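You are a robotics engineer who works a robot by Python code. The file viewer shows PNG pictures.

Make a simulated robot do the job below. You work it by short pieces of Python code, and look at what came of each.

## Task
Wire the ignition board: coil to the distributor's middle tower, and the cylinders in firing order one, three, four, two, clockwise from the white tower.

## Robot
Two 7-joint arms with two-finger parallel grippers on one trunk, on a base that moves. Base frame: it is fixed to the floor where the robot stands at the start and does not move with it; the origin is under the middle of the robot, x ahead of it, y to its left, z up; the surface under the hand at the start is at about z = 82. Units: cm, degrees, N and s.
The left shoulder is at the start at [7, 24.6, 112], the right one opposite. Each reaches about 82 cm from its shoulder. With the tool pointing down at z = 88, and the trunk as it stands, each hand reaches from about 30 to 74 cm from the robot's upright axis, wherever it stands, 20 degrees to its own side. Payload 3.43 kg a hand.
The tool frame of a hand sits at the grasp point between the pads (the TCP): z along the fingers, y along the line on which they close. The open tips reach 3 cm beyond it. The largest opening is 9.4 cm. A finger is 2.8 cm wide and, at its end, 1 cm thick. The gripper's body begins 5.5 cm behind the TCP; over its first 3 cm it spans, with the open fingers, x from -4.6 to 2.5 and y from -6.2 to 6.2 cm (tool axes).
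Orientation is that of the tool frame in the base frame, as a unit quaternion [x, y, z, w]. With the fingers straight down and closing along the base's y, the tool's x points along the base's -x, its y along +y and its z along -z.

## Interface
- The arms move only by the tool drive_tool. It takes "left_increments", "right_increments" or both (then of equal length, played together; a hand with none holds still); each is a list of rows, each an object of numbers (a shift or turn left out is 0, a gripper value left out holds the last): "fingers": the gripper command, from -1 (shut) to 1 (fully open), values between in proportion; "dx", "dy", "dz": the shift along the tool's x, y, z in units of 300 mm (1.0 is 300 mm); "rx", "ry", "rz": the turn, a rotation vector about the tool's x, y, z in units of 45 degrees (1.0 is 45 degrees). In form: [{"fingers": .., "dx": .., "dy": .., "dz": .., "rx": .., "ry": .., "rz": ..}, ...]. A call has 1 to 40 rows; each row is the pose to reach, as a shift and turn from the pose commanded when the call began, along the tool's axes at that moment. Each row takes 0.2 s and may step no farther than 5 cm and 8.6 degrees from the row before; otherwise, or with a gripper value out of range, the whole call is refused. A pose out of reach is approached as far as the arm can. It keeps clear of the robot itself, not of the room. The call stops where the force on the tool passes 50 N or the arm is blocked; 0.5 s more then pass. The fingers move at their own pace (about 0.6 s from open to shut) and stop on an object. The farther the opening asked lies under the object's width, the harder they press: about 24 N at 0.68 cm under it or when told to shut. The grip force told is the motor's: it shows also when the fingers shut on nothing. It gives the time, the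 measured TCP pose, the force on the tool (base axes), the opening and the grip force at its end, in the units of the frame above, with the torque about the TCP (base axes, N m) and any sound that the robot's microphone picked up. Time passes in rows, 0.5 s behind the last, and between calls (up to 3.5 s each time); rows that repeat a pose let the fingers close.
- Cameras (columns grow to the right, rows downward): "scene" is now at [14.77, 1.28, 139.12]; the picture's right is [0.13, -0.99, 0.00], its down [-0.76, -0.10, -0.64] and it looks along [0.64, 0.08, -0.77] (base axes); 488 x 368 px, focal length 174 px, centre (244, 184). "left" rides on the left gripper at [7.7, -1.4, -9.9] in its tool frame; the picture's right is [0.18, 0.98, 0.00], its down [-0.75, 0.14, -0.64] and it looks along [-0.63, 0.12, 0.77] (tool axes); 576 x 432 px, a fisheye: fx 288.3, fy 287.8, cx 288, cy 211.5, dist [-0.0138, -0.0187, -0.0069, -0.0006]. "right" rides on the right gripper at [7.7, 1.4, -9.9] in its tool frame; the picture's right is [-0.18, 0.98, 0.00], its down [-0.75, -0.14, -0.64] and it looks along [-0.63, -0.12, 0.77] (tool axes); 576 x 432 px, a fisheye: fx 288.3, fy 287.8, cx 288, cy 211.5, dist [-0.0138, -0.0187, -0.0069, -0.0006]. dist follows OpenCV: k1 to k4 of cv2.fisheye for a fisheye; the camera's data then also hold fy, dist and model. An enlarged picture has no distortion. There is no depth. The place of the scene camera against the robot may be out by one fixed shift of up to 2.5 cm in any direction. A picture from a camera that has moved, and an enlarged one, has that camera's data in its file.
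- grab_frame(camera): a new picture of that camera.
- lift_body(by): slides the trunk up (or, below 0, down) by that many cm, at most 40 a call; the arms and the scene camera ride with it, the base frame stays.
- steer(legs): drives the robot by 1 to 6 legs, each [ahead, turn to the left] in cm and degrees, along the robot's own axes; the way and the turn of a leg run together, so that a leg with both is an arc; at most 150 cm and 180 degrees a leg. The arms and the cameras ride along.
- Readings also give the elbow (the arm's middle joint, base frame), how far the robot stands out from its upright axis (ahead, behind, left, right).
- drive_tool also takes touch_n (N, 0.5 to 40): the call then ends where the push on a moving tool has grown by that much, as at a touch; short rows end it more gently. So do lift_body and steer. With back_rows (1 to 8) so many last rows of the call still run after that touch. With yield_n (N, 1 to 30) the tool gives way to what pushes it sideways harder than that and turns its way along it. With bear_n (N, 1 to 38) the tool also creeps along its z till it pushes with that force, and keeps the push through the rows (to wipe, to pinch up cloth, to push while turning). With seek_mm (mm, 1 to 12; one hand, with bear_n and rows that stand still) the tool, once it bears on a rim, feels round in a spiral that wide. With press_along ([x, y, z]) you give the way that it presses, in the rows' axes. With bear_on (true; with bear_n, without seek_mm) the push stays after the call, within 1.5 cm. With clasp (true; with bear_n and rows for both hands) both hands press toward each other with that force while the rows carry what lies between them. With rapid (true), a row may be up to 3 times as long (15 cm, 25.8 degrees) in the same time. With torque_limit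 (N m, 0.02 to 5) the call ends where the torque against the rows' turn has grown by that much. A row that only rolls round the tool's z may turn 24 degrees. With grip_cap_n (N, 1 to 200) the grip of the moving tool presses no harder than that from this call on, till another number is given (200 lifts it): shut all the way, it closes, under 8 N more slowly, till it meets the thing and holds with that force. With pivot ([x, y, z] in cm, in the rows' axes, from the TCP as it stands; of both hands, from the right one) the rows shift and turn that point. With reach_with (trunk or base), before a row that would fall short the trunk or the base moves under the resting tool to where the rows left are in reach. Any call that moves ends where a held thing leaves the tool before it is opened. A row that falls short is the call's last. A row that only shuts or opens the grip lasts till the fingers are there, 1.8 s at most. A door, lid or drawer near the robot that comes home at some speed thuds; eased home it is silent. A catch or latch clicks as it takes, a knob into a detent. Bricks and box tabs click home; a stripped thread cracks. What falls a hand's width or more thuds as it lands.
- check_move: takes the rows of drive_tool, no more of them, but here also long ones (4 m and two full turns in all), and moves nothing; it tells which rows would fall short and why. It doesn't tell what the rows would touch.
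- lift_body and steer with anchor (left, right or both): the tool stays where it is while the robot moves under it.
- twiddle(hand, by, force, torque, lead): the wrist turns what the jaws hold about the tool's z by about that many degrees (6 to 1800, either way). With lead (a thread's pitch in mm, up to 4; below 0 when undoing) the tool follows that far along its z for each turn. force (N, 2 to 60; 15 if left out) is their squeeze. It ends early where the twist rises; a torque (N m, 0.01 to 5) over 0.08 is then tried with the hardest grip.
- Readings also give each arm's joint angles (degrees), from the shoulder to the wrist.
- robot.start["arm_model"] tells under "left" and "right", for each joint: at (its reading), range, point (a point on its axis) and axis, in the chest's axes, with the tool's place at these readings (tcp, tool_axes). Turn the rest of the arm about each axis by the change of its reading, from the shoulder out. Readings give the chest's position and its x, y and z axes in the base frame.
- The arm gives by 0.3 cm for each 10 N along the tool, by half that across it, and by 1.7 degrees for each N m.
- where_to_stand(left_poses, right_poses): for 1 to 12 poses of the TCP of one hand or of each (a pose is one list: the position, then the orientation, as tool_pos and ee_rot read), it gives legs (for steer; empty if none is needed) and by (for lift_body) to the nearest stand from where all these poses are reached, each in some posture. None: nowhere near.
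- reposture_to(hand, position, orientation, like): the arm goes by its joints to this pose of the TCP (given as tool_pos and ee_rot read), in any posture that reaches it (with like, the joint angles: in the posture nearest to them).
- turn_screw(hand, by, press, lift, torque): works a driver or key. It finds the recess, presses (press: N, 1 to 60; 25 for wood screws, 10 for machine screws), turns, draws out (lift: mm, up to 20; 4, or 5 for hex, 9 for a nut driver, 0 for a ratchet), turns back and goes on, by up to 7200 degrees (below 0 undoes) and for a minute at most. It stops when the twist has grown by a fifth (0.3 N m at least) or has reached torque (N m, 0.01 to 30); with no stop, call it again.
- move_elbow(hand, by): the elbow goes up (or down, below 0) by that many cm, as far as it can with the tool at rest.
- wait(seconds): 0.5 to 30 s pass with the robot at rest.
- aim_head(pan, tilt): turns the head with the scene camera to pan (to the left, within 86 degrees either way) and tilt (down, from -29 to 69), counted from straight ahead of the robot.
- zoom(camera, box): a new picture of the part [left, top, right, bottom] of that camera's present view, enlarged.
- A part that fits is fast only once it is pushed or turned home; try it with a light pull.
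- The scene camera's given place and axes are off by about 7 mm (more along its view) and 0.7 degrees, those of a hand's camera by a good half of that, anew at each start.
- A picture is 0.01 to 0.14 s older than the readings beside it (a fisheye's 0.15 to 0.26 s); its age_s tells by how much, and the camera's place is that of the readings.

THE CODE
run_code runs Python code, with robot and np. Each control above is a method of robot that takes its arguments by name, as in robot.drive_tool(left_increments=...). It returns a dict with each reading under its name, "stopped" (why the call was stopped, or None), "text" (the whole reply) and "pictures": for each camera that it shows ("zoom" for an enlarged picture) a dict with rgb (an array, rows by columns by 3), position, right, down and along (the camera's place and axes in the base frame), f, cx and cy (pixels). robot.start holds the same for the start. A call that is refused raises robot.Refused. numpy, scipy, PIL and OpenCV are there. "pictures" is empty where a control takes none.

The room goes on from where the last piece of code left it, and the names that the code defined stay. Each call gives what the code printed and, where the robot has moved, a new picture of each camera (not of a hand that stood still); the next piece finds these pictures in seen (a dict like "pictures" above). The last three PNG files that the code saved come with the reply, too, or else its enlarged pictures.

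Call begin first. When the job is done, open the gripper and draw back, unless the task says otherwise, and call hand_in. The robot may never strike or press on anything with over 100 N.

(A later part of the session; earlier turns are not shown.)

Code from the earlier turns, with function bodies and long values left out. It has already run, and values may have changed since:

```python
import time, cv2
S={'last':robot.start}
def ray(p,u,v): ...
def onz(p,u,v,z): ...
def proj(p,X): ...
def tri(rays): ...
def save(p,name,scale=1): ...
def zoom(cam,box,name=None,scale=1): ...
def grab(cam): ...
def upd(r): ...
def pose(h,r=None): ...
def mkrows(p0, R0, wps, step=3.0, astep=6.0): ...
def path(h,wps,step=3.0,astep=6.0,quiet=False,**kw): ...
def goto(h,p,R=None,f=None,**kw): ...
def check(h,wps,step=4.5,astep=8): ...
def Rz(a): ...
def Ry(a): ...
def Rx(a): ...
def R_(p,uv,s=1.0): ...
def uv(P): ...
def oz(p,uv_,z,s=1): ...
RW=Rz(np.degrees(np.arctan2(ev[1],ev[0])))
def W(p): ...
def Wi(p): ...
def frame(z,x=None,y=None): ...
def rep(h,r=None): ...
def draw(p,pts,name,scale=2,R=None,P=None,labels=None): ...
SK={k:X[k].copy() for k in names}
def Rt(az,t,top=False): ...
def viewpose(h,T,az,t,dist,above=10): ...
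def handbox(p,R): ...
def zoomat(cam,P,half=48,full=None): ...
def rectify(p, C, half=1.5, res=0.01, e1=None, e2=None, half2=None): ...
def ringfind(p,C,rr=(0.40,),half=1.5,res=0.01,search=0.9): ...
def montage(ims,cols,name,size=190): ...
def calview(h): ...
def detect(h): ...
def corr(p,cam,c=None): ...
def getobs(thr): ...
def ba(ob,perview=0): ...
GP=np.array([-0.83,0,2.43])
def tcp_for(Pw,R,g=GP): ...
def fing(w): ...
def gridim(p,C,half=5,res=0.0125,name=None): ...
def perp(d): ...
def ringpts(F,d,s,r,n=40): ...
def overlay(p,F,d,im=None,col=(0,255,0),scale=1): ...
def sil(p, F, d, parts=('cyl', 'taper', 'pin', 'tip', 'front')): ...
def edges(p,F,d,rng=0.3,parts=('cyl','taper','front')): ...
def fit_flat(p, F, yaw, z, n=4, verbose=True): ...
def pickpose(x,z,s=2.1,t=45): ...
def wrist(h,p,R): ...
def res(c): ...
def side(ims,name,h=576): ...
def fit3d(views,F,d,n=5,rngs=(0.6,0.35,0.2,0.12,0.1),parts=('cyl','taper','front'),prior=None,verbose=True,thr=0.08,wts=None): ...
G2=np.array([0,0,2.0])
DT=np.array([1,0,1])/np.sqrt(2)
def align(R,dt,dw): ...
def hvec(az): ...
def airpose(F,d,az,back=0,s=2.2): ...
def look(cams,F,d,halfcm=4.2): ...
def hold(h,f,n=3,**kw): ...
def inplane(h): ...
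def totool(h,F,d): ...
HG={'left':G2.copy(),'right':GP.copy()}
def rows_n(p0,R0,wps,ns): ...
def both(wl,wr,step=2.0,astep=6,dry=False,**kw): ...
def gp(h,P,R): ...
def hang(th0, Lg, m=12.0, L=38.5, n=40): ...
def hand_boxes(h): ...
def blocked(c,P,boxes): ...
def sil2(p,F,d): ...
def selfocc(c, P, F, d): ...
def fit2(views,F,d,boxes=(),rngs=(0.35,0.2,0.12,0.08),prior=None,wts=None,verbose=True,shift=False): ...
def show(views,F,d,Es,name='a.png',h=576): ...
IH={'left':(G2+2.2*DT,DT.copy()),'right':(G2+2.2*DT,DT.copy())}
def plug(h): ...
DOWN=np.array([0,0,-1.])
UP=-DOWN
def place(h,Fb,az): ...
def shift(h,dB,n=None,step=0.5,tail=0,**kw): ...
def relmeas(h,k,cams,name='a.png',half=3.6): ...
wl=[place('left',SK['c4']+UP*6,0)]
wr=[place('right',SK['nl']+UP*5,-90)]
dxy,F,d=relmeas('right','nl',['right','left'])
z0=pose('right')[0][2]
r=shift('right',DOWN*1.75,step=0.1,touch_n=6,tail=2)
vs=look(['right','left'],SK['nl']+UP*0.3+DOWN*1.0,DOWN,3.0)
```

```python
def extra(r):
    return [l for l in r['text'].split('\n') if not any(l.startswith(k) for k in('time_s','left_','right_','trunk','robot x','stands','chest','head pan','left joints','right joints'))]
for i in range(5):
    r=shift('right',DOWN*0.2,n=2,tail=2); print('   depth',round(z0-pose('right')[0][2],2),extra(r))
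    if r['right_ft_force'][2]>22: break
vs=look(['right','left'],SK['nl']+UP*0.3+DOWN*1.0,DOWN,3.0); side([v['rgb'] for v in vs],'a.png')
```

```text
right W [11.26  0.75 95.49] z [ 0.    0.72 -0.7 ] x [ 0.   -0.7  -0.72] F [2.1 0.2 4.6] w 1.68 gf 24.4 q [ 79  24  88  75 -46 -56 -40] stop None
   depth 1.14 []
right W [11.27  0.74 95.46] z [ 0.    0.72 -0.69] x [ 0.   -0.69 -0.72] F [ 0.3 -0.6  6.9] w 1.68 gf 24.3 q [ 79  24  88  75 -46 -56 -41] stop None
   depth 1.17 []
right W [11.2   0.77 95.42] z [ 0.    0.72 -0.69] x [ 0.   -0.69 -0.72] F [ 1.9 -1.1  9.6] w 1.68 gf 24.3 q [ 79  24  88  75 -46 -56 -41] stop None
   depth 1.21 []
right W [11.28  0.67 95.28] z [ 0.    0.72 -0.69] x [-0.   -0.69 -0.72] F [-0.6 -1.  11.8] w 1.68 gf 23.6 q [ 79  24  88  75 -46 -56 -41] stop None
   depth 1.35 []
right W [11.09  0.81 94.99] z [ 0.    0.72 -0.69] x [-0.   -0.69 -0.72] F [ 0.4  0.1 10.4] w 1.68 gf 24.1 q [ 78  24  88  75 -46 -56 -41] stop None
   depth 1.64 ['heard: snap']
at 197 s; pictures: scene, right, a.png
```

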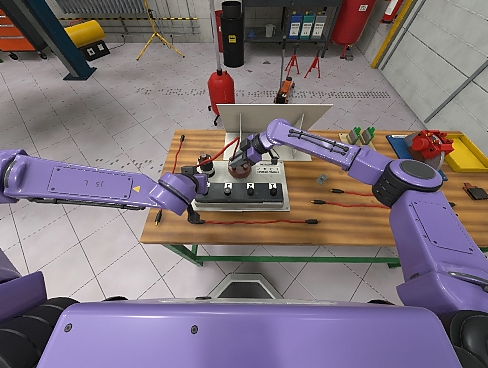

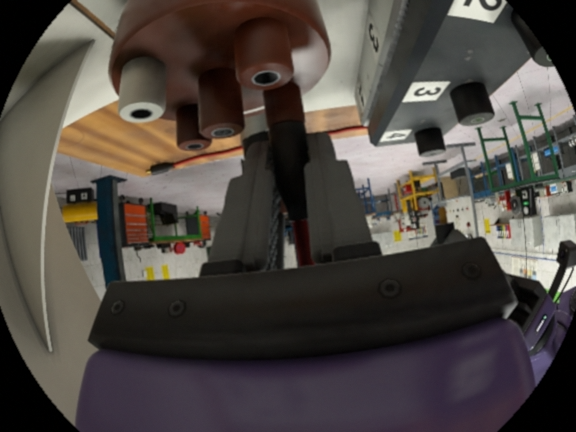

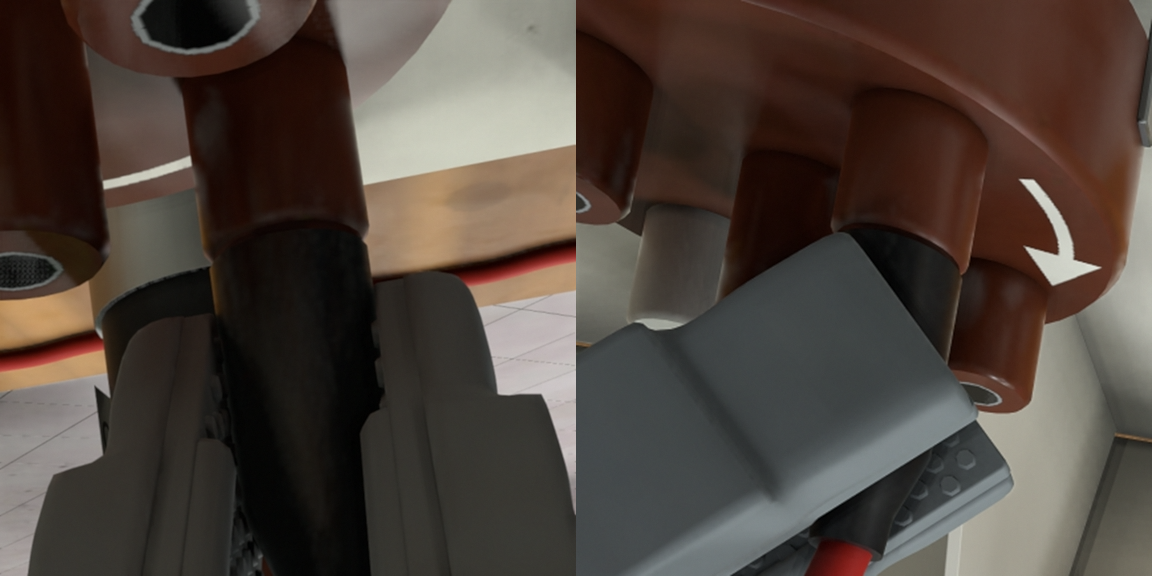

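```python
def Fw(h,r=None): return RW.inv().apply((r or S['last'])[h+'_ft_force'])
r=shift('right',DOWN*0.3,n=3,tail=2); print('   depth',round(z0-pose('right')[0][2],2),extra(r))
for i in range(6):
    fz=Fw('right')[2]
    if fz<-2.5: break
    r=shift('right',UP*min(0.5,max(0.1,(fz+3.2)*0.045)),n=3,tail=2); print('   depth',round(z0-pose('right')[0][2],2),extra(r))
r=shift('right',DOWN*0.2,n=2,tail=2)
```

```text
right W [11.32  0.7  94.92] z [ 0.    0.72 -0.69] x [-0.   -0.69 -0.72] F [ 0.7 -1.7 13.2] w 1.68 gf 24.2 q [ 78  24  88  74 -46 -56 -42] stop None
   depth 1.71 []
right W [11.33  0.72 94.92] z [ 0.    0.72 -0.69] x [-0.   -0.69 -0.72] F [-0.2  0.5  3.6] w 1.68 gf 23.7 q [ 78  24  87  75 -46 -56 -41] stop None
   depth 1.71 []
right W [11.34  0.75 94.94] z [-0.    0.72 -0.7 ] x [-0.   -0.7  -0.72] F [-1.3 -1.3 -1.6] w 1.68 gf 24.1 q [ 79  24  87  75 -46 -56 -41] stop None
   depth 1.69 []
right W [11.2   0.71 94.97] z [-0.    0.71 -0.7 ] x [-0.   -0.7  -0.71] F [-3.2 -1.4 -6.6] w 1.68 gf 23.8 q [ 79  24  87  74 -46 -56 -41] stop None
   depth 1.66 []
right W [11.19  0.7  94.97] z [-0.    0.71 -0.7 ] x [-0.   -0.7  -0.71] F [ 0.8 -0.6 -1.3] w 1.68 gf 24.1 q [ 79  24  87  75 -46 -56 -41] stop None
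at 203 s; pictures: scene
```

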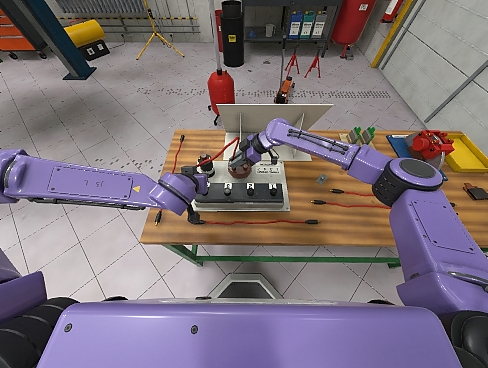

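```python
r=shift('right',DOWN*0.4,n=3,tail=2)
r=shift('right',UP*0.3,n=2,tail=1)
hold('right',fing(3.0),3)
p,R=pose('right'); shift('right',-R.apply([0,0,5]),step=1)
goto('right',*gp('right',[4,-5,100],Rt(-90,45)),f=fing(8),step=1.5)
goto('left',*place('left',SK['c4']+UP*2.4,0),step=0.8)
dxy,F,d=relmeas('left','c4',['left','right'])
```

```text
right W [11.16  0.67 94.96] z [ 0.    0.72 -0.7 ] x [-0.   -0.7  -0.72] F [ 1.8 -0.1  7.9] w 1.68 gf 24.3 q [ 79  24  87  75 -46 -55 -41] stop None
right W [11.17  0.69 94.96] z [-0.    0.72 -0.7 ] x [-0.   -0.7  -0.72] F [ 1.4 -0.8  2.4] w 1.68 gf 24.1 q [ 79  24  87  75 -46 -56 -41] stop None
right W [11.19  0.76 94.85] z [-0.    0.72 -0.7 ] x [-0.   -0.7  -0.72] F [-0.8 -0.   0. ] w 3.07 gf 0.0 q [ 79  24  87  75 -46 -55 -41] stop None
right W [11.16 -2.78 98.39] z [-0.    0.72 -0.7 ] x [-0.   -0.7  -0.72] F [0.  0.5 0.4] w 3.07 gf 0.1 q [ 83  31  87  80 -43 -59 -40] stop None
right W [  4.07  -6.49 101.36] z [ 0.    0.71 -0.7 ] x [-0.   -0.7  -0.71] F [ 0.5  0.2 -0.1] w 7.99 gf 0.0 q [ 85  46  87 103 -49 -57 -30] stop None
left W [-1.26 12.34 97.53] z [ 0.7   0.   -0.71] x [-0.71  0.   -0.7 ] F [-0.8 -0.1 -0.8] w 1.64 gf 23.9 q [ 112   49   49  140 -123  -83  131] stop None
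F [ 0.09 12.38 93.84] d [ 0. -0. -1.] n [36, 47] med 0.013
ring [(array([-0.13, 12.37, 91.56]), 13276), (array([-0.07, 12.1 , 91.56]), 5678)] tri [-0.08 12.36 91.5 ] [0.03 0.03] map [ 0.03 12.45 91.56]
tip [ 0.09 12.37 92.44] lat [-0.02 -0.19] shift(W) [-0.19 -0.    0.  ] gap 0.94 tool (array([1.62, 0.03, 3.58]), array([ 0.7 , -0.01,  0.72]))
at 211 s; pictures: scene, right, left, a.png
```

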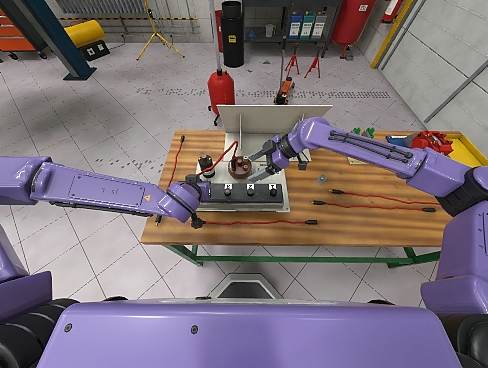

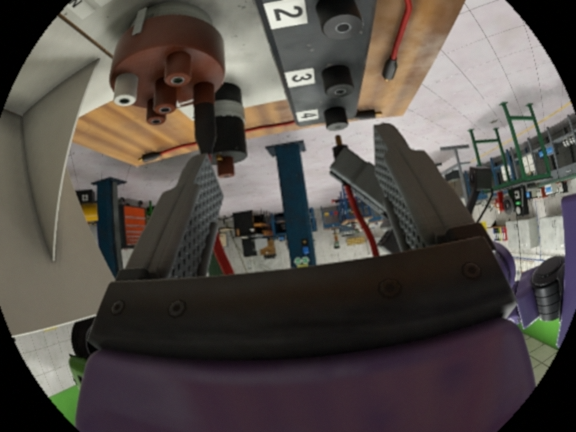

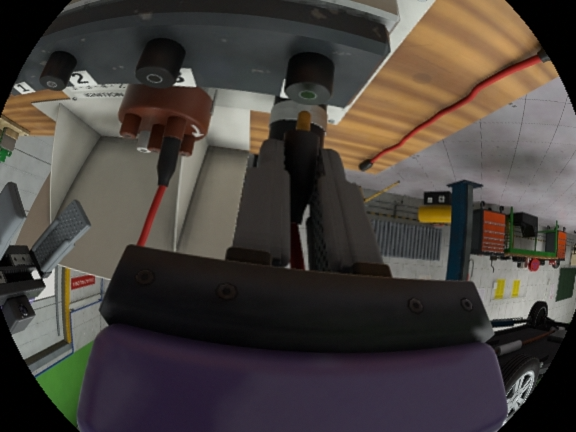

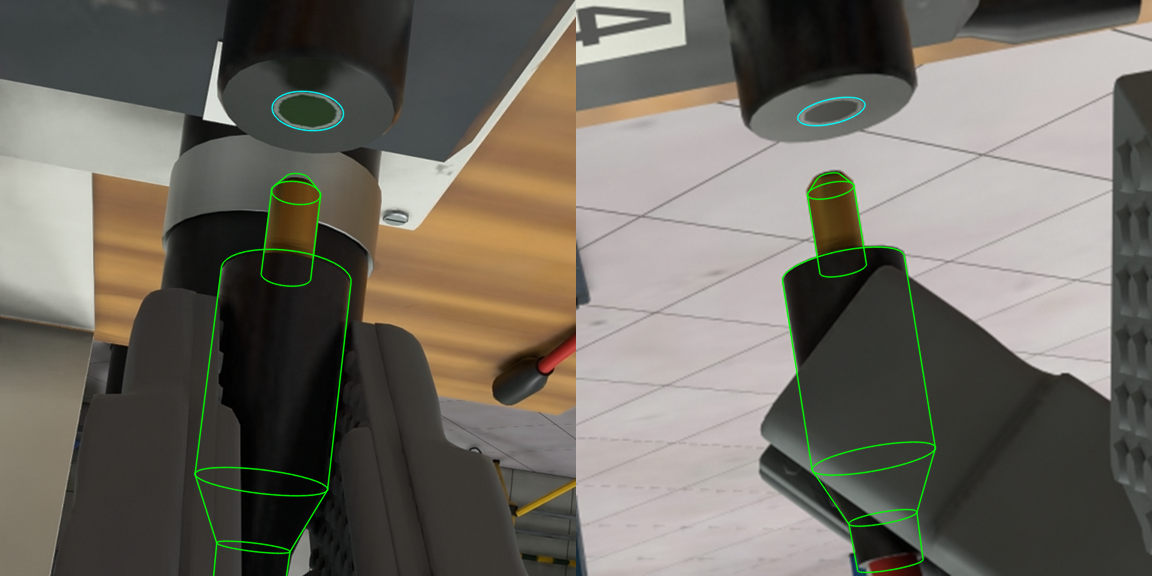

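```python
def push_home(h,gap,maxF=22):
    z0=pose(h)[0][2]; snap=False
    def dep(): return round(z0-pose(h)[0][2]-gap,2)
    r=shift(h,DOWN*(gap+0.85),step=0.12,touch_n=5,tail=1); print('   in',dep(),extra(r))
    if dep()<0.45: print('ON THE RIM?'); return False
    for i in range(12):
        r=shift(h,DOWN*0.22,n=2,tail=2); e=extra(r); print('   in',dep(),e)
        snap|=any('snap' in l or 'click' in l for l in e); fz=Fw(h)[2]
        if fz>maxF or (snap and fz>14): break
    return snap
def pulltest(h):
    z0=pose(h)[0][2]
    for i in range(6):
        fz=Fw(h)[2]
        if fz<-2.0: break
        r=shift(h,UP*min(0.45,max(0.08,(fz+2.8)*0.036)),n=3,tail=2)
        if extra(r): print(extra(r))
    print('   pull',Fw(h)[2].round(1),'rose',round(pose(h)[0][2]-z0,2))
    r=shift(h,DOWN*0.5,n=3,tail=2); r=shift(h,UP*0.3,n=2,tail=1)
IH['left']=totool('left',F,d)
shift('left',dxy+DOWN*0.55,n=2,tail=1)
dxy,F,d=relmeas('left','c4',['left','right'])
if np.linalg.norm(dxy)<0.13:
    shift('left',dxy*0.7,n=1)
    ok=push_home('left',F[2]-1.4-SK['c4'][2]+0.06); print(ok)
    vs=look(['left','right'],SK['c4']+DOWN*0.7,DOWN,3.0); side([v['rgb'] for v in vs],'b.png')
```

```text
left W [-1.43 12.4  97.08] z [ 0.7   0.   -0.71] x [-0.71  0.   -0.7 ] F [-0.4 -0.6  0. ] w 1.64 gf 24.6 q [ 112   49   49  140 -123  -84  131] stop None
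F [-0.08 12.47 93.27] d [ 0.01 -0.01 -1.  ] n [36, 43] med 0.009
ring [(array([-0.28, 12.47, 91.56]), 12210), (array([-0.07, 12.1 , 91.56]), 5251)] tri [-0.1  12.48 91.44] [0.02 0.02] map [ 0.03 12.45 91.56]
tip [-0.07 12.46 91.87] lat [-0.03 -0.04] shift(W) [-0.04  0.03  0.  ] gap 0.43 tool (array([1.7 , 0.06, 3.67]), array([ 0.69, -0.01,  0.72]))
left W [-1.44 12.41 97.07] z [ 0.7   0.   -0.72] x [-0.72  0.   -0.7 ] F [ 0.2  0.1 -0.6] w 1.64 gf 24.4 q [ 112   49   49  140 -123  -84  132] stop None
left W [-1.49 12.37 95.88] z [ 0.7  -0.   -0.71] x [-0.71  0.   -0.7 ] F [-0.6  1.  -3.7] w 1.64 gf 24.2 q [ 110   49   48  140 -126  -84  133] stop stopped in row 12 (left hand): the force on the tool changed by as much as was asked; the commanded pose now lies on the row's line, as far along as the tool got
   in 0.82 ["stopped in row 12 (left hand): the force on the tool changed by as much as was asked; the commanded pose now lies on the row's line, as far along as the tool got"]
left W [-1.51 12.36 95.88] z [ 0.7  -0.   -0.71] x [-0.71  0.   -0.7 ] F [-1.3  1.5  2. ] w 1.64 gf 23.7 q [ 110   49   48  140 -126  -84  133] stop None
   in 0.82 []
left W [-1.62 12.46 95.69] z [ 0.71  0.   -0.71] x [-0.71  0.   -0.71] F [-0.6  0.4  5. ] w 1.64 gf 23.7 q [ 110   49   48  140 -127  -84  133] stop None
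   in 1.01 []
left W [-1.48 12.51 95.65] z [ 0.71 -0.   -0.71] x [-0.71  0.   -0.71] F [-1.3  1.1  8.8] w 1.64 gf 24.2 q [ 109   48   48  139 -127  -84  134] stop None
   in 1.05 []
left W [-1.7  12.42 95.48] z [ 0.71  0.   -0.7 ] x [-0.7   0.   -0.71] F [-1.5  1.4 10.7] w 1.64 gf 23.9 q [ 109   48   48  139 -127  -84  134] stop None
   in 1.22 []
left W [-1.58 12.4  95.33] z [ 0.71  0.   -0.7 ] x [-0.7   0.   -0.71] F [-1.6  1.8  9.5] w 1.64 gf 23.8 q [ 109   48   48  139 -128  -84  134] stop None
   in 1.37 []
left W [-1.6  12.24 95.28] z [ 0.71 -0.   -0.7 ] x [-0.7   0.   -0.71] F [-2.2  3.7 11.1] w 1.64 gf 23.8 q [ 109   48   48  139 -128  -84  134] stop None
   in 1.42 ['heard: snap']
left W [-1.62 12.24 95.27] z [ 0.71  0.   -0.7 ] x [-0.7   0.01 -0.71] F [-1.   2.9 15. ] w 1.64 gf 24.3 q [ 108   48   48  139 -129  -84  135] stop None
   in 1.43 []
True
at 221 s; pictures: scene, left, a.png, b.png
```

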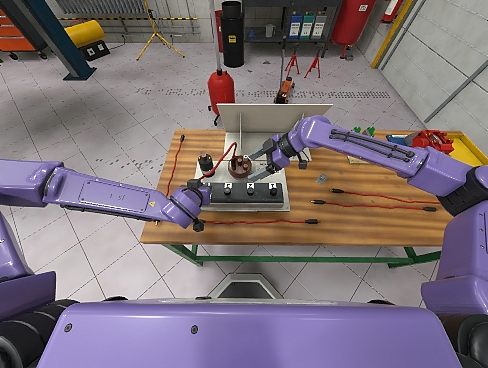

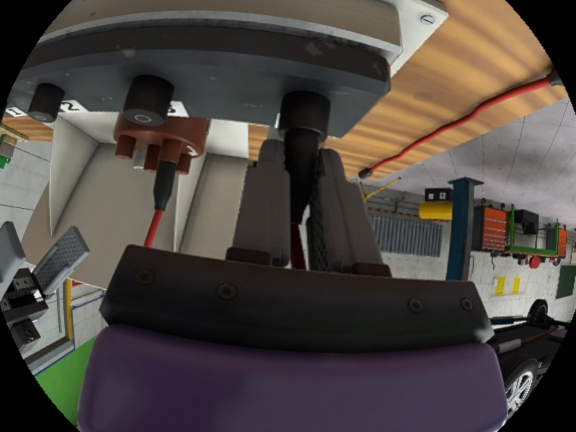

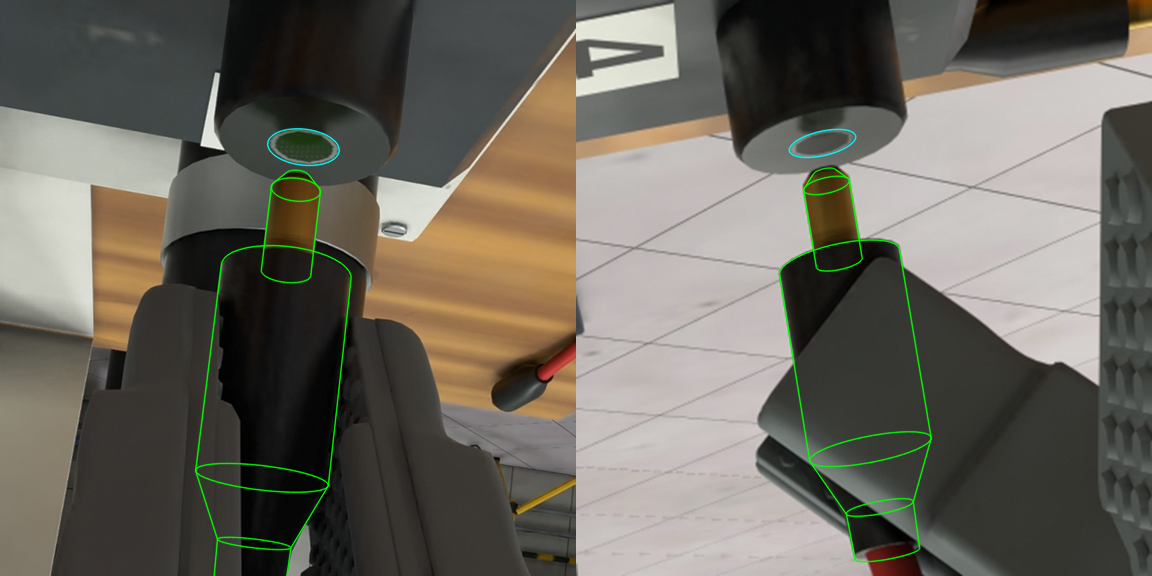

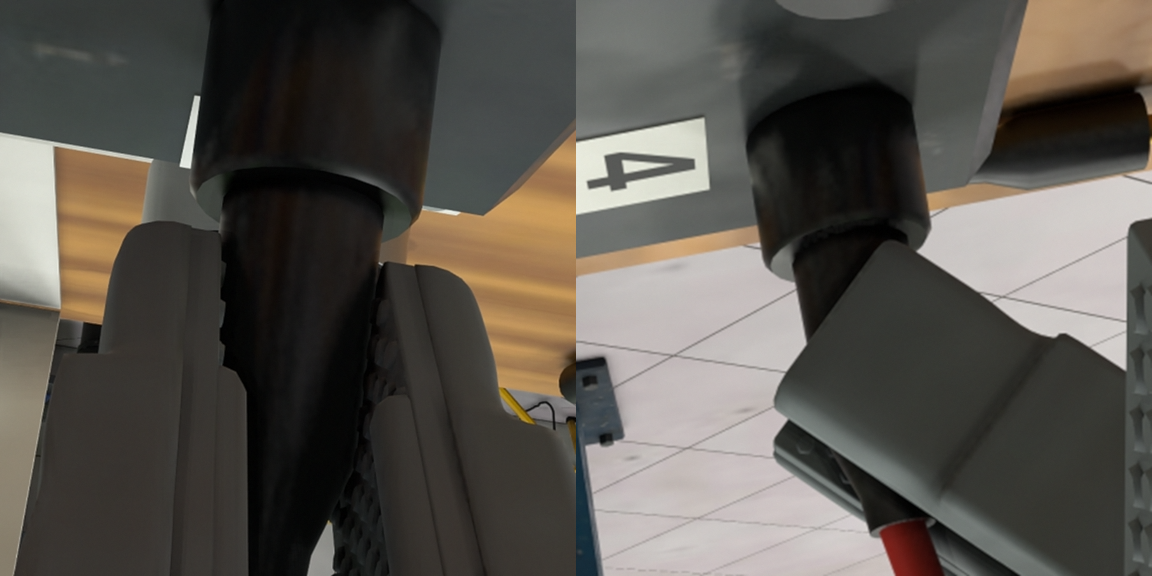

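```python
pulltest('left')
hold('left',fing(4.5),3)
C=Wi(SK['c4'])+[0,0,2.4]
def back(az,k): return np.array([-np.cos(np.radians(az)),np.sin(np.radians(az)),0])*k
wps=[gp('left',C+back(20,1.0)+[0,0,0.5],Rt(20,45)),gp('left',C+back(50,3.5)+[0,0,1.5],Rt(50,45)),gp('left',C+back(75,9)+[0,0,5],Rt(70,40)),gp('left',[-2,28,106],Rt(70,25))]
c=check('left',wps)
if 'every row' in c['text']: path('left',wps,step=1.5,astep=5)
zoom('scene',[170,110,320,230],'a.png',2);
```

```text
left W [-1.59 12.25 95.28] z [ 0.71  0.   -0.71] x [-0.71  0.   -0.71] F [ 0.3 -1.2  4. ] w 1.64 gf 24.2 q [ 109   48   48  139 -128  -84  134] stop None
left W [-1.56 12.25 95.29] z [ 0.7   0.   -0.71] x [-0.71  0.   -0.7 ] F [-0.2  1.5  1. ] w 1.64 gf 24.1 q [ 109   48   48  139 -128  -84  134] stop None
left W [-1.59 12.33 95.06] z [ 0.7   0.   -0.71] x [-0.71  0.   -0.7 ] F [-0.7 -2.8 -6.9] w 1.64 gf 24.0 q [ 109   48   48  139 -127  -83  134] stop None
   pull -6.9 rose -0.21
left W [-1.64 12.32 95.04] z [ 0.71 -0.   -0.71] x [-0.71  0.   -0.71] F [-1.9  1.8  6.2] w 1.64 gf 23.7 q [ 109   48   48  139 -128  -84  134] stop None
left W [-1.62 12.32 95.04] z [ 0.71 -0.   -0.71] x [-0.71  0.   -0.71] F [-1.6  0.7  0.3] w 1.64 gf 24.0 q [ 109   48   48  139 -128  -84  134] stop None
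left W [-1.61 12.32 95.03] z [ 0.7  -0.   -0.71] x [-0.71  0.   -0.7 ] F [-0.2  0.5 -0.3] w 4.54 gf 0.0 q [ 109   48   48  139 -128  -84  134] stop None
every row is in reach
left W [ -2.17  28.79 107.91] z [ 0.14 -0.4  -0.9 ] x [-0.31  0.85 -0.43] F [-0.3 -0.4  0. ] w 4.54 gf 0.0 q [ 157   -9  -31  119 -149   73   31] stop None
at 232 s; pictures: scene, left, a.png
```

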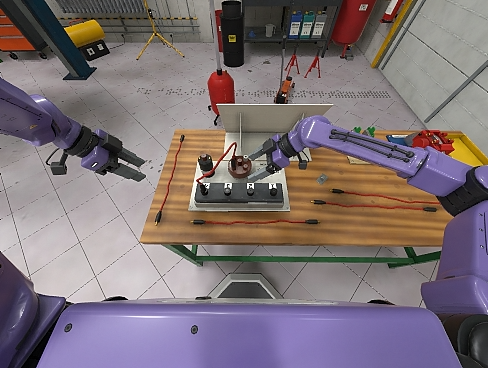

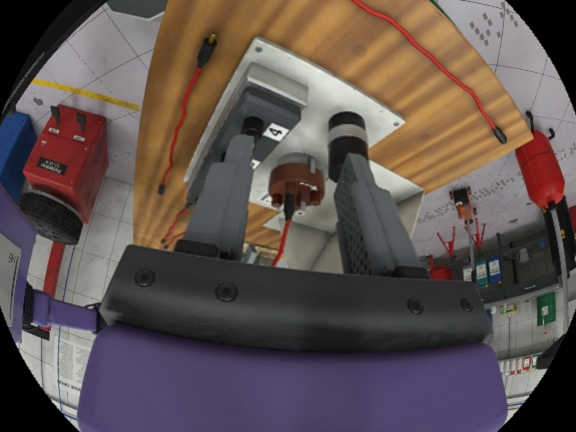

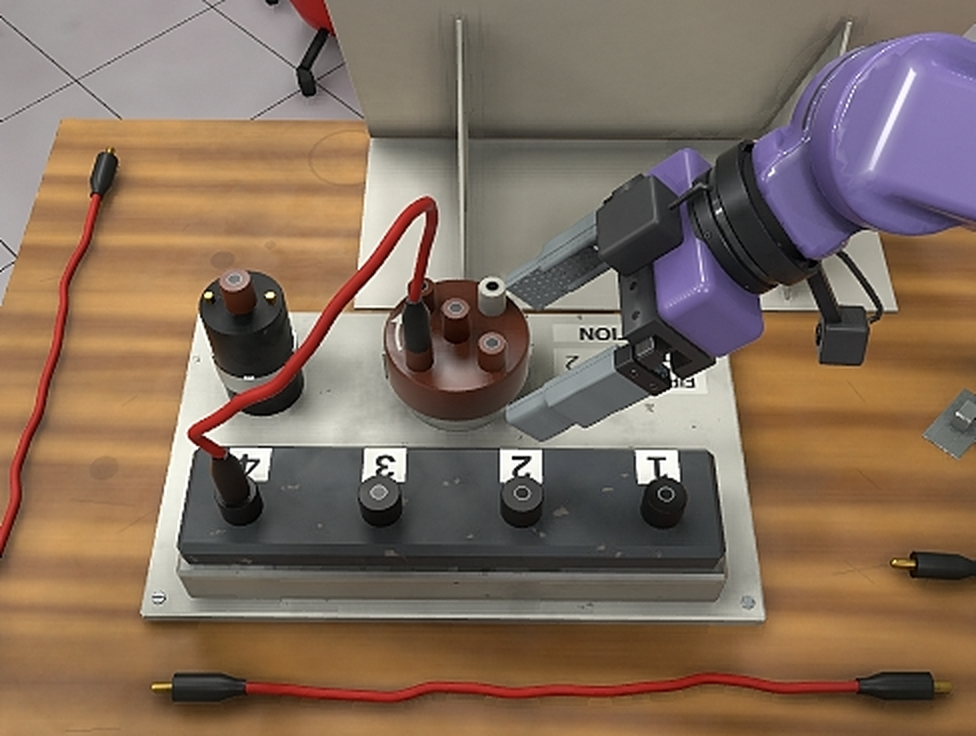

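```python
path('right',[gp('right',[2,-14,106],Rt(-90,45)),gp('right',[2,-42,116],Rt(-90,30))],step=2.5)
goto('left',*gp('left',[-2,36,120],Rt(70,25)),step=2.5)
p,R=gp('left',[-2,36,122],Rt(60,20))
r=upd(robot.reposture_to(hand='left',position=p.tolist(),orientation=R.as_quat().tolist(),like=[150,55,50,110,-20,-95,10])); rep('left')
fs=corr(grab('scene'),'scene')
z=corr(zoom('scene',[270,195,350,255]),'scene'); gridim(z,W([-8,-24,82.9]),half=10,res=0.025,name='a.png');
```

```text
right W [  1.88 -43.02 117.81] z [-0.    0.5  -0.86] x [-0.   -0.86 -0.5 ] F [ 0.2 -0.8 -0.5] w 7.99 gf 0.0 q [ 110   77   90   86  -11 -128  -26] stop None
left W [ -2.25  36.35 121.15] z [ 0.14 -0.39 -0.91] x [-0.31  0.85 -0.42] F [-0.1  0.2 -0.1] w 4.54 gf 0.1 q [ 148  -18  -59  102 -164  116    8] stop None
left W [ -2.3   36.61 123.94] z [ 0.17 -0.3  -0.94] x [-0.47  0.81 -0.34] F [-0.   0.4 -0.7] w 4.54 gf 0.0 q [ 158   80   52  100  -17 -126    9] stop None
at 245 s; pictures: scene, right, left, a.png
```

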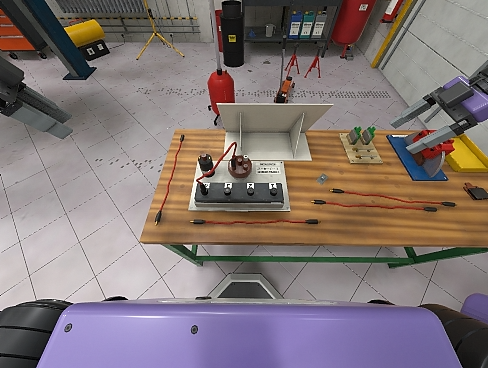

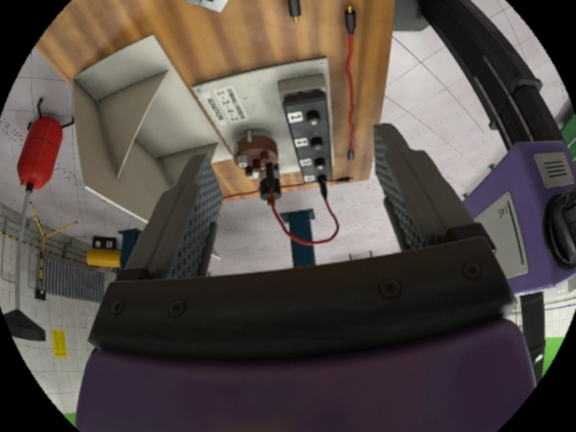

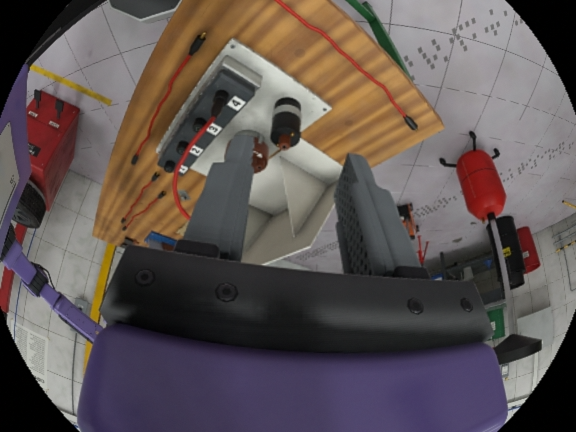

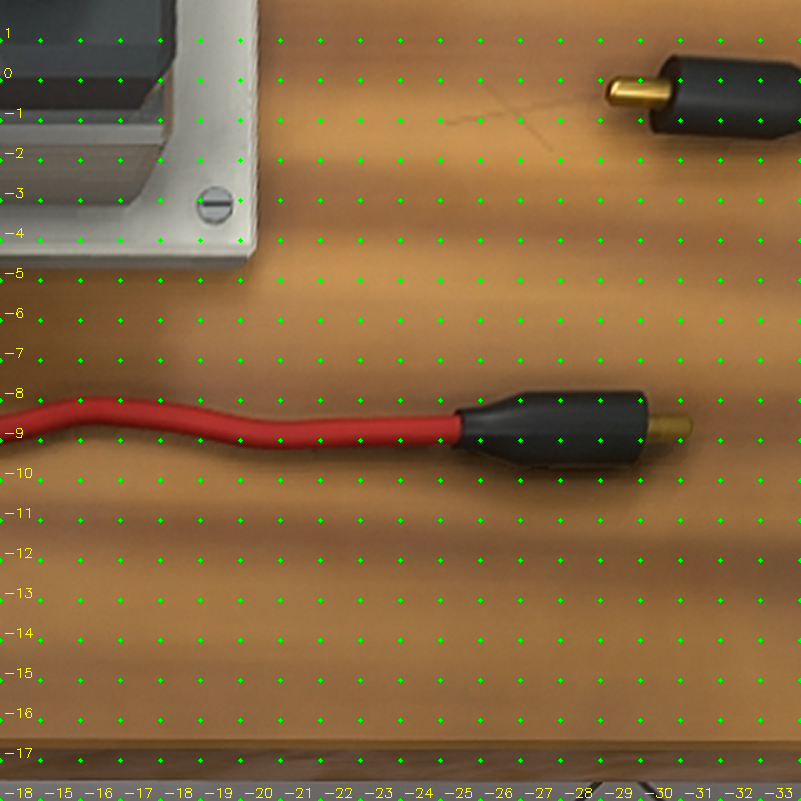

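```python
HG['left']=GP.copy()
Rtop=Rt(84,45,True)
print((RW.inv()*(Rt(90,45)*Rz(-90))).apply([1,0,0]))
wps=[gp('left',[-4,18,120],Rt(90,40)),gp('left',[-6,0,118],Rt(90,45)*Rz(-60)),gp('left',[-8,-14,112],Rt(88,45)*Rz(-120)),gp('left',[-8.7,-25,102],Rtop),gp('left',[-8.7,-27.8,91],Rtop)]
c=check('left',wps)
```

```text
[-1. -0. -0.]
every row is in reach
at 245 s; pictures: scene
```

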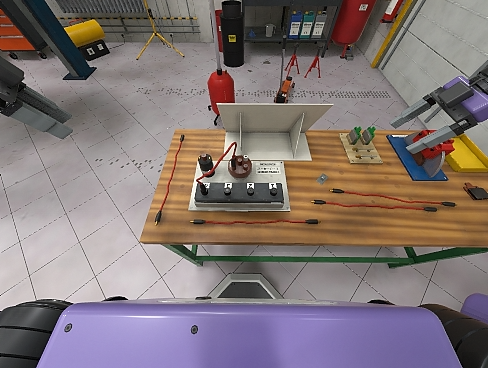

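```python
path('left',wps[:3],step=2.5,astep=7)
path('left',[w+(fing(3.4),) for w in wps[3:]],step=2,astep=6)
z1=corr(zoomat('left',W([-8.7,-28.4,82.9]),80),'left')
x,(F,d)=fit_flat(z1,[-8.7,-29.9],-89,82.85)
save(overlay(z1,F,d),'a.png')
```

```text
left W [ -8.83 -12.56 114.12] z [ 0.02 -0.7  -0.71] x [-0.86 -0.38  0.35] F [-0.4 -0.   0.1] w 4.54 gf 0.1 q [148  17  52 120   5 -24  74] stop None
left W [ -8.95 -26.79  93.17] z [ 0.07 -0.71 -0.71] x [ 0.08 -0.7   0.71] F [-1.1 -0.6 -0.4] w 3.44 gf 0.0 q [115 -16  50  94  26   4  95] stop None
flat [ -8.31 -29.85 -88.8 ] n 43 mean -0.032 rms 0.045
at 254 s; pictures: scene, left, a.png
```

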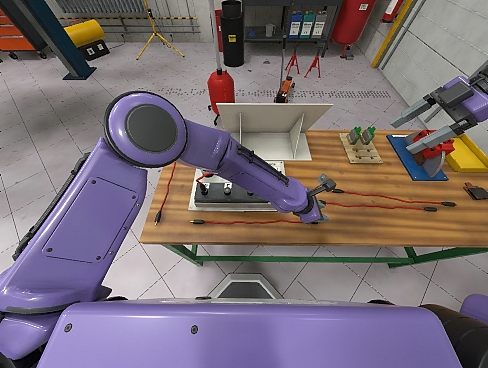

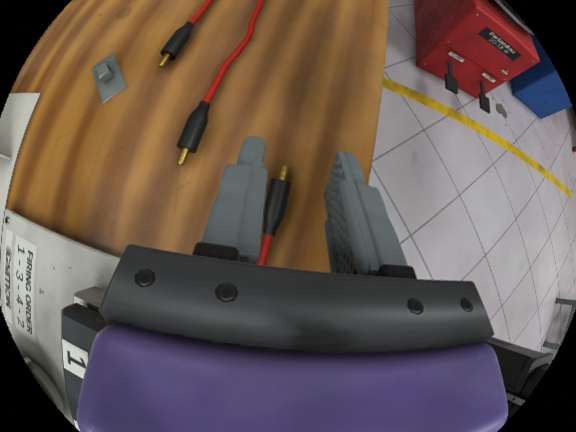

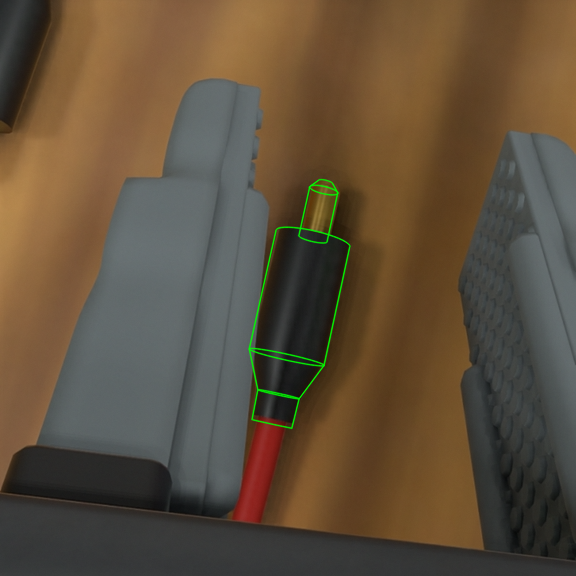

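```python
print('elbow',Wi(S['last']['left_elbow']))
def pickpose(x,z,s=2.25,t=45,dyaw=0):
    yaw=x[2]; dw=np.array([np.cos(np.radians(yaw)),np.sin(np.radians(yaw)),0])
    R=Rt(-yaw+dyaw,t,True); return tcp_for(np.array([x[0],x[1],z])-dw*s,R),R
goto('left',*pickpose(x,85.3,dyaw=-4),step=1.2,f=fing(3.2))
z1=corr(zoomat('left',W([x[0],-28.4,82.9]),90),'left')
x,(F,d)=fit_flat(z1,x[:2],x[2],82.7)
save(overlay(z1,F,d),'a.png')
goto('left',*pickpose(x,83.6,dyaw=-4),step=0.8)
r=shift('left',DOWN*1.3,step=0.15,touch_n=3)
p,R=pose('left'); print('grasp pt',Wi(p+R.apply(GP)),'corners',[Wi(p+R.apply([-1.4,y,3])) for y in(-2,2)],'elbow',Wi(r['left_elbow']))
```

```text
elbow [-13.18  11.17 129.31]
left W [ -8.35 -26.43  87.59] z [ 0.07 -0.71 -0.7 ] x [ 0.07 -0.7   0.71] F [-0.3 -0.  -0.1] w 3.23 gf 0.0 q [103 -16  47  89  21   6  91] stop None
flat [ -8.47 -29.89 -89.58] n 46 mean -0.022 rms 0.034
left W [ -8.65 -26.67  85.95] z [ 0.05 -0.7  -0.71] x [ 0.05 -0.71  0.7 ] F [-0.1  0.5  0. ] w 3.23 gf 0.1 q [100 -17  46  86  20   5  90] stop None
left W [ -8.48 -26.7   85.16] z [ 0.05 -0.7  -0.71] x [ 0.05 -0.71  0.7 ] F [ 0.4 -0.3  0.1] w 3.25 gf 0.1 q [ 99 -17  46  85  20   5  89] stop stopped in row 9 (left hand): the force on the tool changed by as much as was asked; the commanded pose now lies on the row's line, as far along as the tool got
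grasp pt [ -8.4  -27.82  82.85] corners [array([ -6.41, -27.66,  82.04]), array([-10.4 , -27.96,  82.05])] elbow [-11.48  11.27 121.81]
at 259 s; pictures: scene, left, a.png
```

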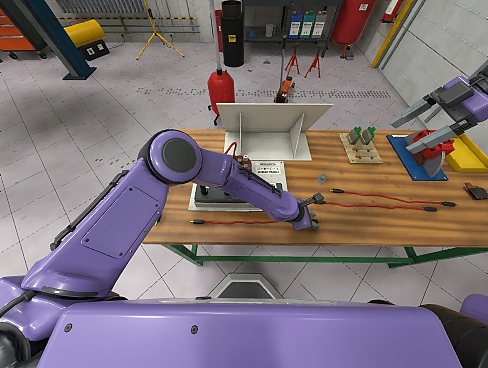

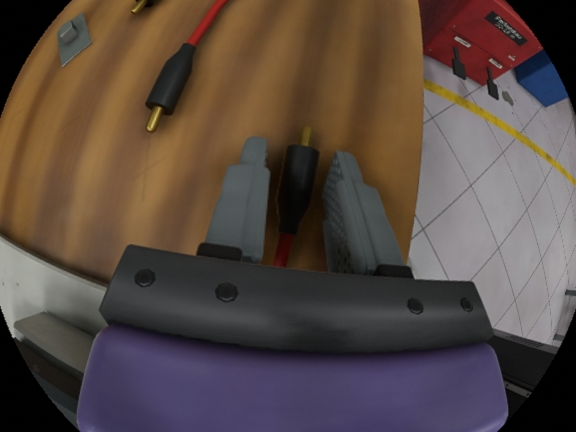

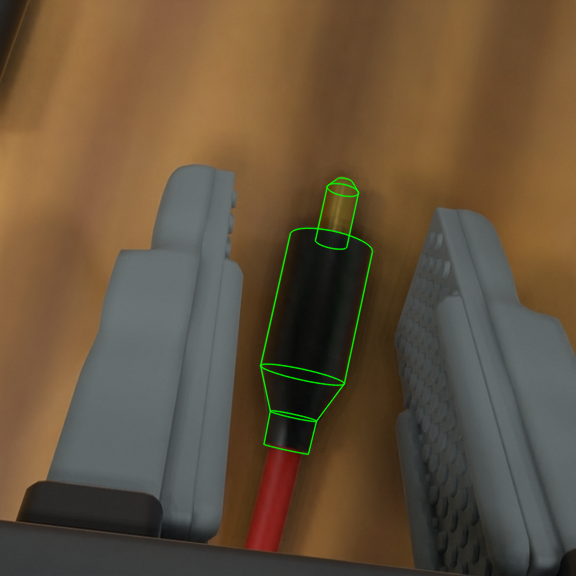

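```python
shift('left',UP*0.05+RW.apply([0,0.17,0]),n=1,tail=1)
hold('left',fing(2.3),2); hold('left',-1)
IH['left']=(GP+2.25*DT,DT.copy())
shift('left',UP*3,step=0.7)
wps=[gp('left',[-9,-22,96],Rt(88,45,True)),gp('left',[-9.5,-12,110],Rt(90,45,True)),gp('left',[-10,-5,122],Rt(90,50,True)),gp('left',[-10,-8,130],Rt(90,50,True)),gp('left',[-9,-12,137],Rt(90,50,True))]
c=check('left',wps)
if 'every row' in c['text']:
    path('left',wps[:3],step=1.3); path('left',wps[3:],step=1.0)
upd(robot.wait(seconds=2))
zoom('scene',[150,90,350,240],'a.png',2);
```

```text
left W [ -8.55 -26.38  85.14] z [ 0.05 -0.7  -0.71] x [ 0.05 -0.71  0.7 ] F [-0.5  0.6  0.3] w 3.22 gf 0.0 q [ 99 -17  46  86  20   6  89] stop None
left W [ -8.55 -26.39  85.16] z [ 0.05 -0.7  -0.71] x [ 0.05 -0.71  0.7 ] F [-0.3 -0.8  0.3] w 2.36 gf 0.0 q [ 99 -17  46  86  20   6  89] stop None
left W [ -8.52 -26.38  85.14] z [ 0.05 -0.71 -0.71] x [ 0.05 -0.7   0.71] F [ 0.8 -0.3  0.4] w 1.69 gf 24.0 q [ 98 -16  46  86  19   6  88] stop None
left W [ -8.71 -26.45  88.11] z [ 0.05 -0.71 -0.71] x [ 0.05 -0.7   0.71] F [0.1 0.1 0.1] w 1.69 gf 23.4 q [104 -16  47  90  22   5  90] stop None
every row is in reach
left W [ -9.81  -3.83 124.14] z [ 0.   -0.76 -0.65] x [-0.   -0.65  0.76] F [-0.2 -0.4 -0.2] w 1.69 gf 23.8 q [164  36  45 124  17 -45 132] stop None
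left W [ -9.16 -10.64 139.38] z [-0.   -0.77 -0.64] x [ 0.   -0.64  0.77] F [-0.1  0.3 -0.7] w 1.69 gf 24.2 q [162  23  59  94  23 -65 155] stop None
at 277 s; pictures: scene, left, a.png
```

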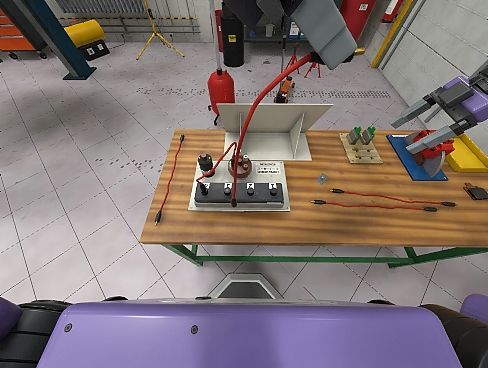

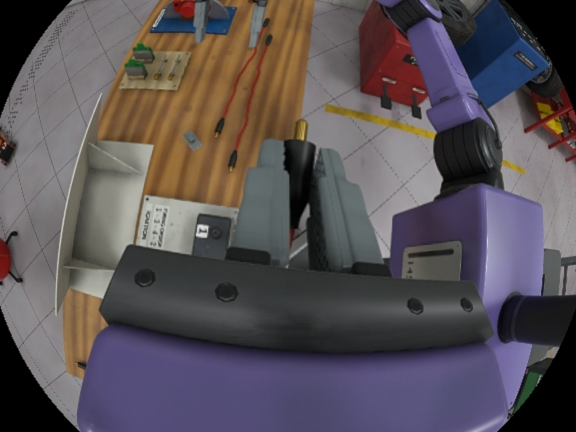

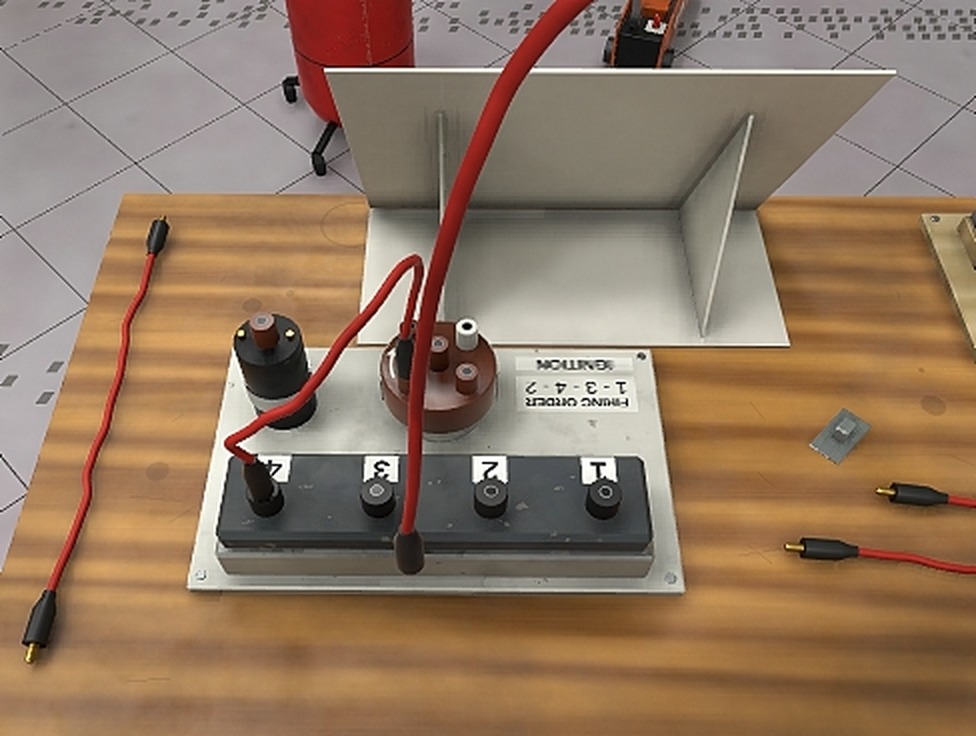

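```python
wps=[gp('right',[-4,-26,106],Rt(-90,45))+(fing(6.5),),gp('right',[-8,-11,101.5],Rt(-90,45))]
c=check('right',wps)
path('right',wps,step=2.2)
upd(robot.wait(seconds=1));
```

```text
every row is in reach
right W [ -8.05 -12.42 102.6 ] z [ 0.    0.71 -0.71] x [-0.   -0.71 -0.71] F [-0.3  0.5 -0.7] w 6.49 gf 0.2 q [ 93  70  80 133 -53 -54 -26] stop None
at 282 s; pictures: scene, right
```

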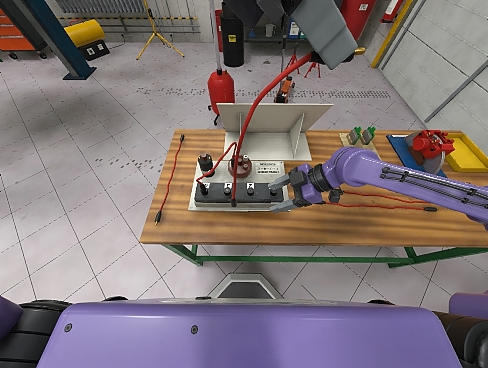

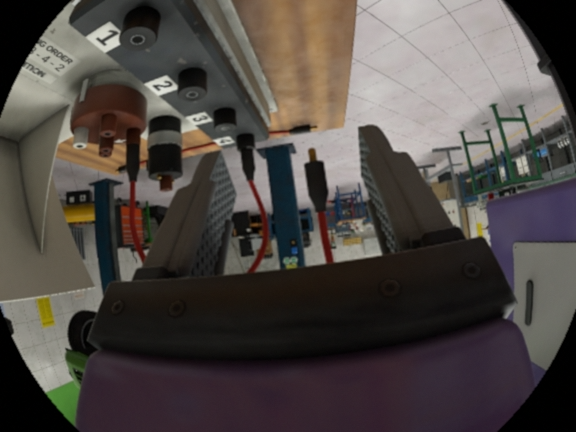

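```python
def air_locate(h,uv_s,uv_h,az,back=3.0):
    fs=corr(grab('scene'),'scene'); fr=corr(grab(h),h)
    P,e=tri([ray(fs,*uv_s),ray(fr,*uv_h)]); print(Wi(P),e)
    d=DOWN.copy(); F=P+d*1.6
    vs=look(['scene',h],F,d); F,d=fit3d(vs,F,d); ims=[overlay(v,F,d) for v in vs]
    p,R=airpose(F,d,az,back)
    goto(h,p,R,f=fing(4.5),step=1.5,astep=4)
    vs=look(['scene',h],F,d); F2,d2,Es=fit2(vs,F,d,hand_boxes('left')+hand_boxes('right'))
    side(ims+[overlay(v,F2,d2) for v in vs],'a.png',h=330)
    dm=d+d2; return F2,dm/np.linalg.norm(dm)
def air_take(h,F,d,az):
    p,R=airpose(F,d,az,0); goto(h,p,R,step=1)
    vs=look([h],F,d)
    F2,d2,Es=fit2(vs,F,d,hand_boxes(h),prior=lambda Fx,dx:list((dx-d)*1.0)+list((Fx-F)*0.1))
    ft,dt=totool(h,F2,d2); print('before shut',ft,dt,'want',G2+2.2*DT); show(vs,F2,d2,Es,'b.png')
    assert np.linalg.norm(ft-(G2+2.2*DT))<0.6
    hold(h,fing(2.5),2); hold(h,-1)
    ft[1]=0; dt[1]=0; IH[h]=(ft,dt/np.linalg.norm(dt)); HG[h]=G2.copy()
F,d=air_locate('right',(234,204),(316,178),-90)
```

```text
[-9.07  0.79 99.13] [0.18741394829245167, 0.18741394829245886]
F [-8.9   0.85 97.9 ] d [ 0.01  0.02 -1.  ] n 74 med 0.012
right W [ -8.92  -3.65 101.71] z [ 0.    0.72 -0.7 ] x [ 0.   -0.7  -0.72] F [-0.4  0.5  0.1] w 4.48 gf 0.0 q [ 92  53  79 131 -69 -44  -9] stop None
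F [-8.9   0.92 97.99] d [ 0.01  0.02 -1.  ] n [58, 76] med 0.016
at 284 s; pictures: scene, right, a.png
```

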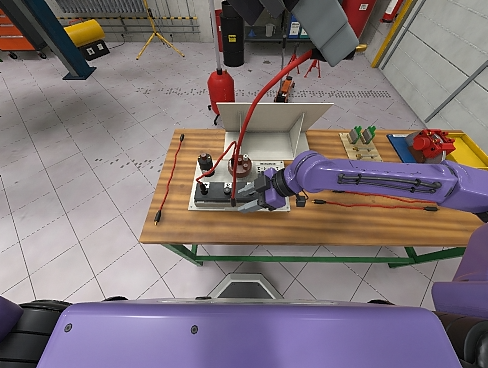

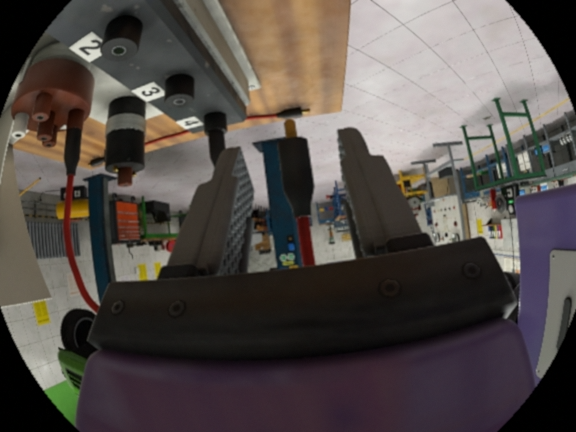

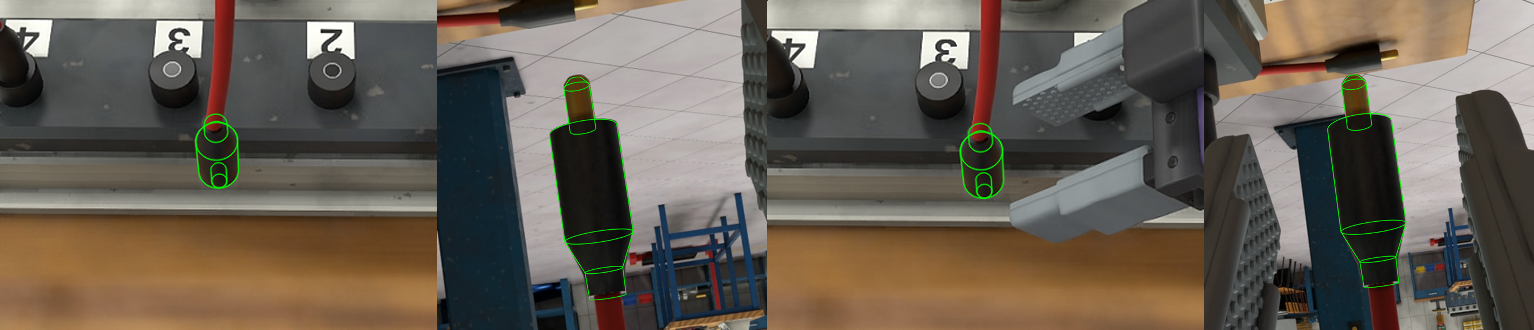

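```python
air_take('right',F,d,-90)
wl=[gp('left',[-7,-1,131],Rt(90,50,True)),gp('left',[-6,-1,126],Rt(90,50,True)*Rz(60)),gp('left',[-6,0,121],Rt(90,48,True)*Rz(120)),gp('left',[-6,-4,117],Rt(90,45,True)*Rz(179.9))]
wr=[gp('right',[-7,-12,108],Rt(-90,45)),gp('right',[-5,-19,114],Rt(-90,45)),gp('right',[-4,-20,118],Rt(-90,45)),gp('right',[-4,-20,118],Rt(-90,45))]
both(wl,wr,step=3,astep=7.5,dry=True)
```

```text
right W [ -8.92  -0.37 101.64] z [ 0.01  0.73 -0.69] x [ 0.01 -0.69 -0.73] F [0.7 0.  0.2] w 4.48 gf 0.0 q [ 93  46  78 128 -74 -41  -3] stop None
F [-9.01  0.91 97.89] d [ 0.   -0.02 -1.  ] n [76] med 0.006
before shut [1.84 0.14 3.51] [0.74 0.01 0.67] want [1.56 0.   3.56]
right W [ -8.93  -0.36 101.61] z [ 0.    0.73 -0.69] x [ 0.01 -0.69 -0.72] F [ 0.3 -0.2 -0.1] w 2.46 gf 0.1 q [ 93  46  78 128 -74 -41  -3] stop None
right W [ -8.91  -0.37 101.66] z [ 0.    0.73 -0.69] x [ 0.01 -0.69 -0.73] F [-1.  -0.6  0.3] w 1.59 gf 23.7 q [ 94  46  78 128 -74 -41  -3] stop None
rows 31 back-to-back [32.8 16.2 32.8 16.2]
left hand would fall short: row 31 (row 31: joint 1, 7 at its end (1 is at the shoulder); short by 0.2 cm and 105.0 degrees; another posture of the arm reaches the last pose; with reach_with the robot looks for a place from which the rows are in reach)
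at 287 s; pictures: scene, right, b.png
```

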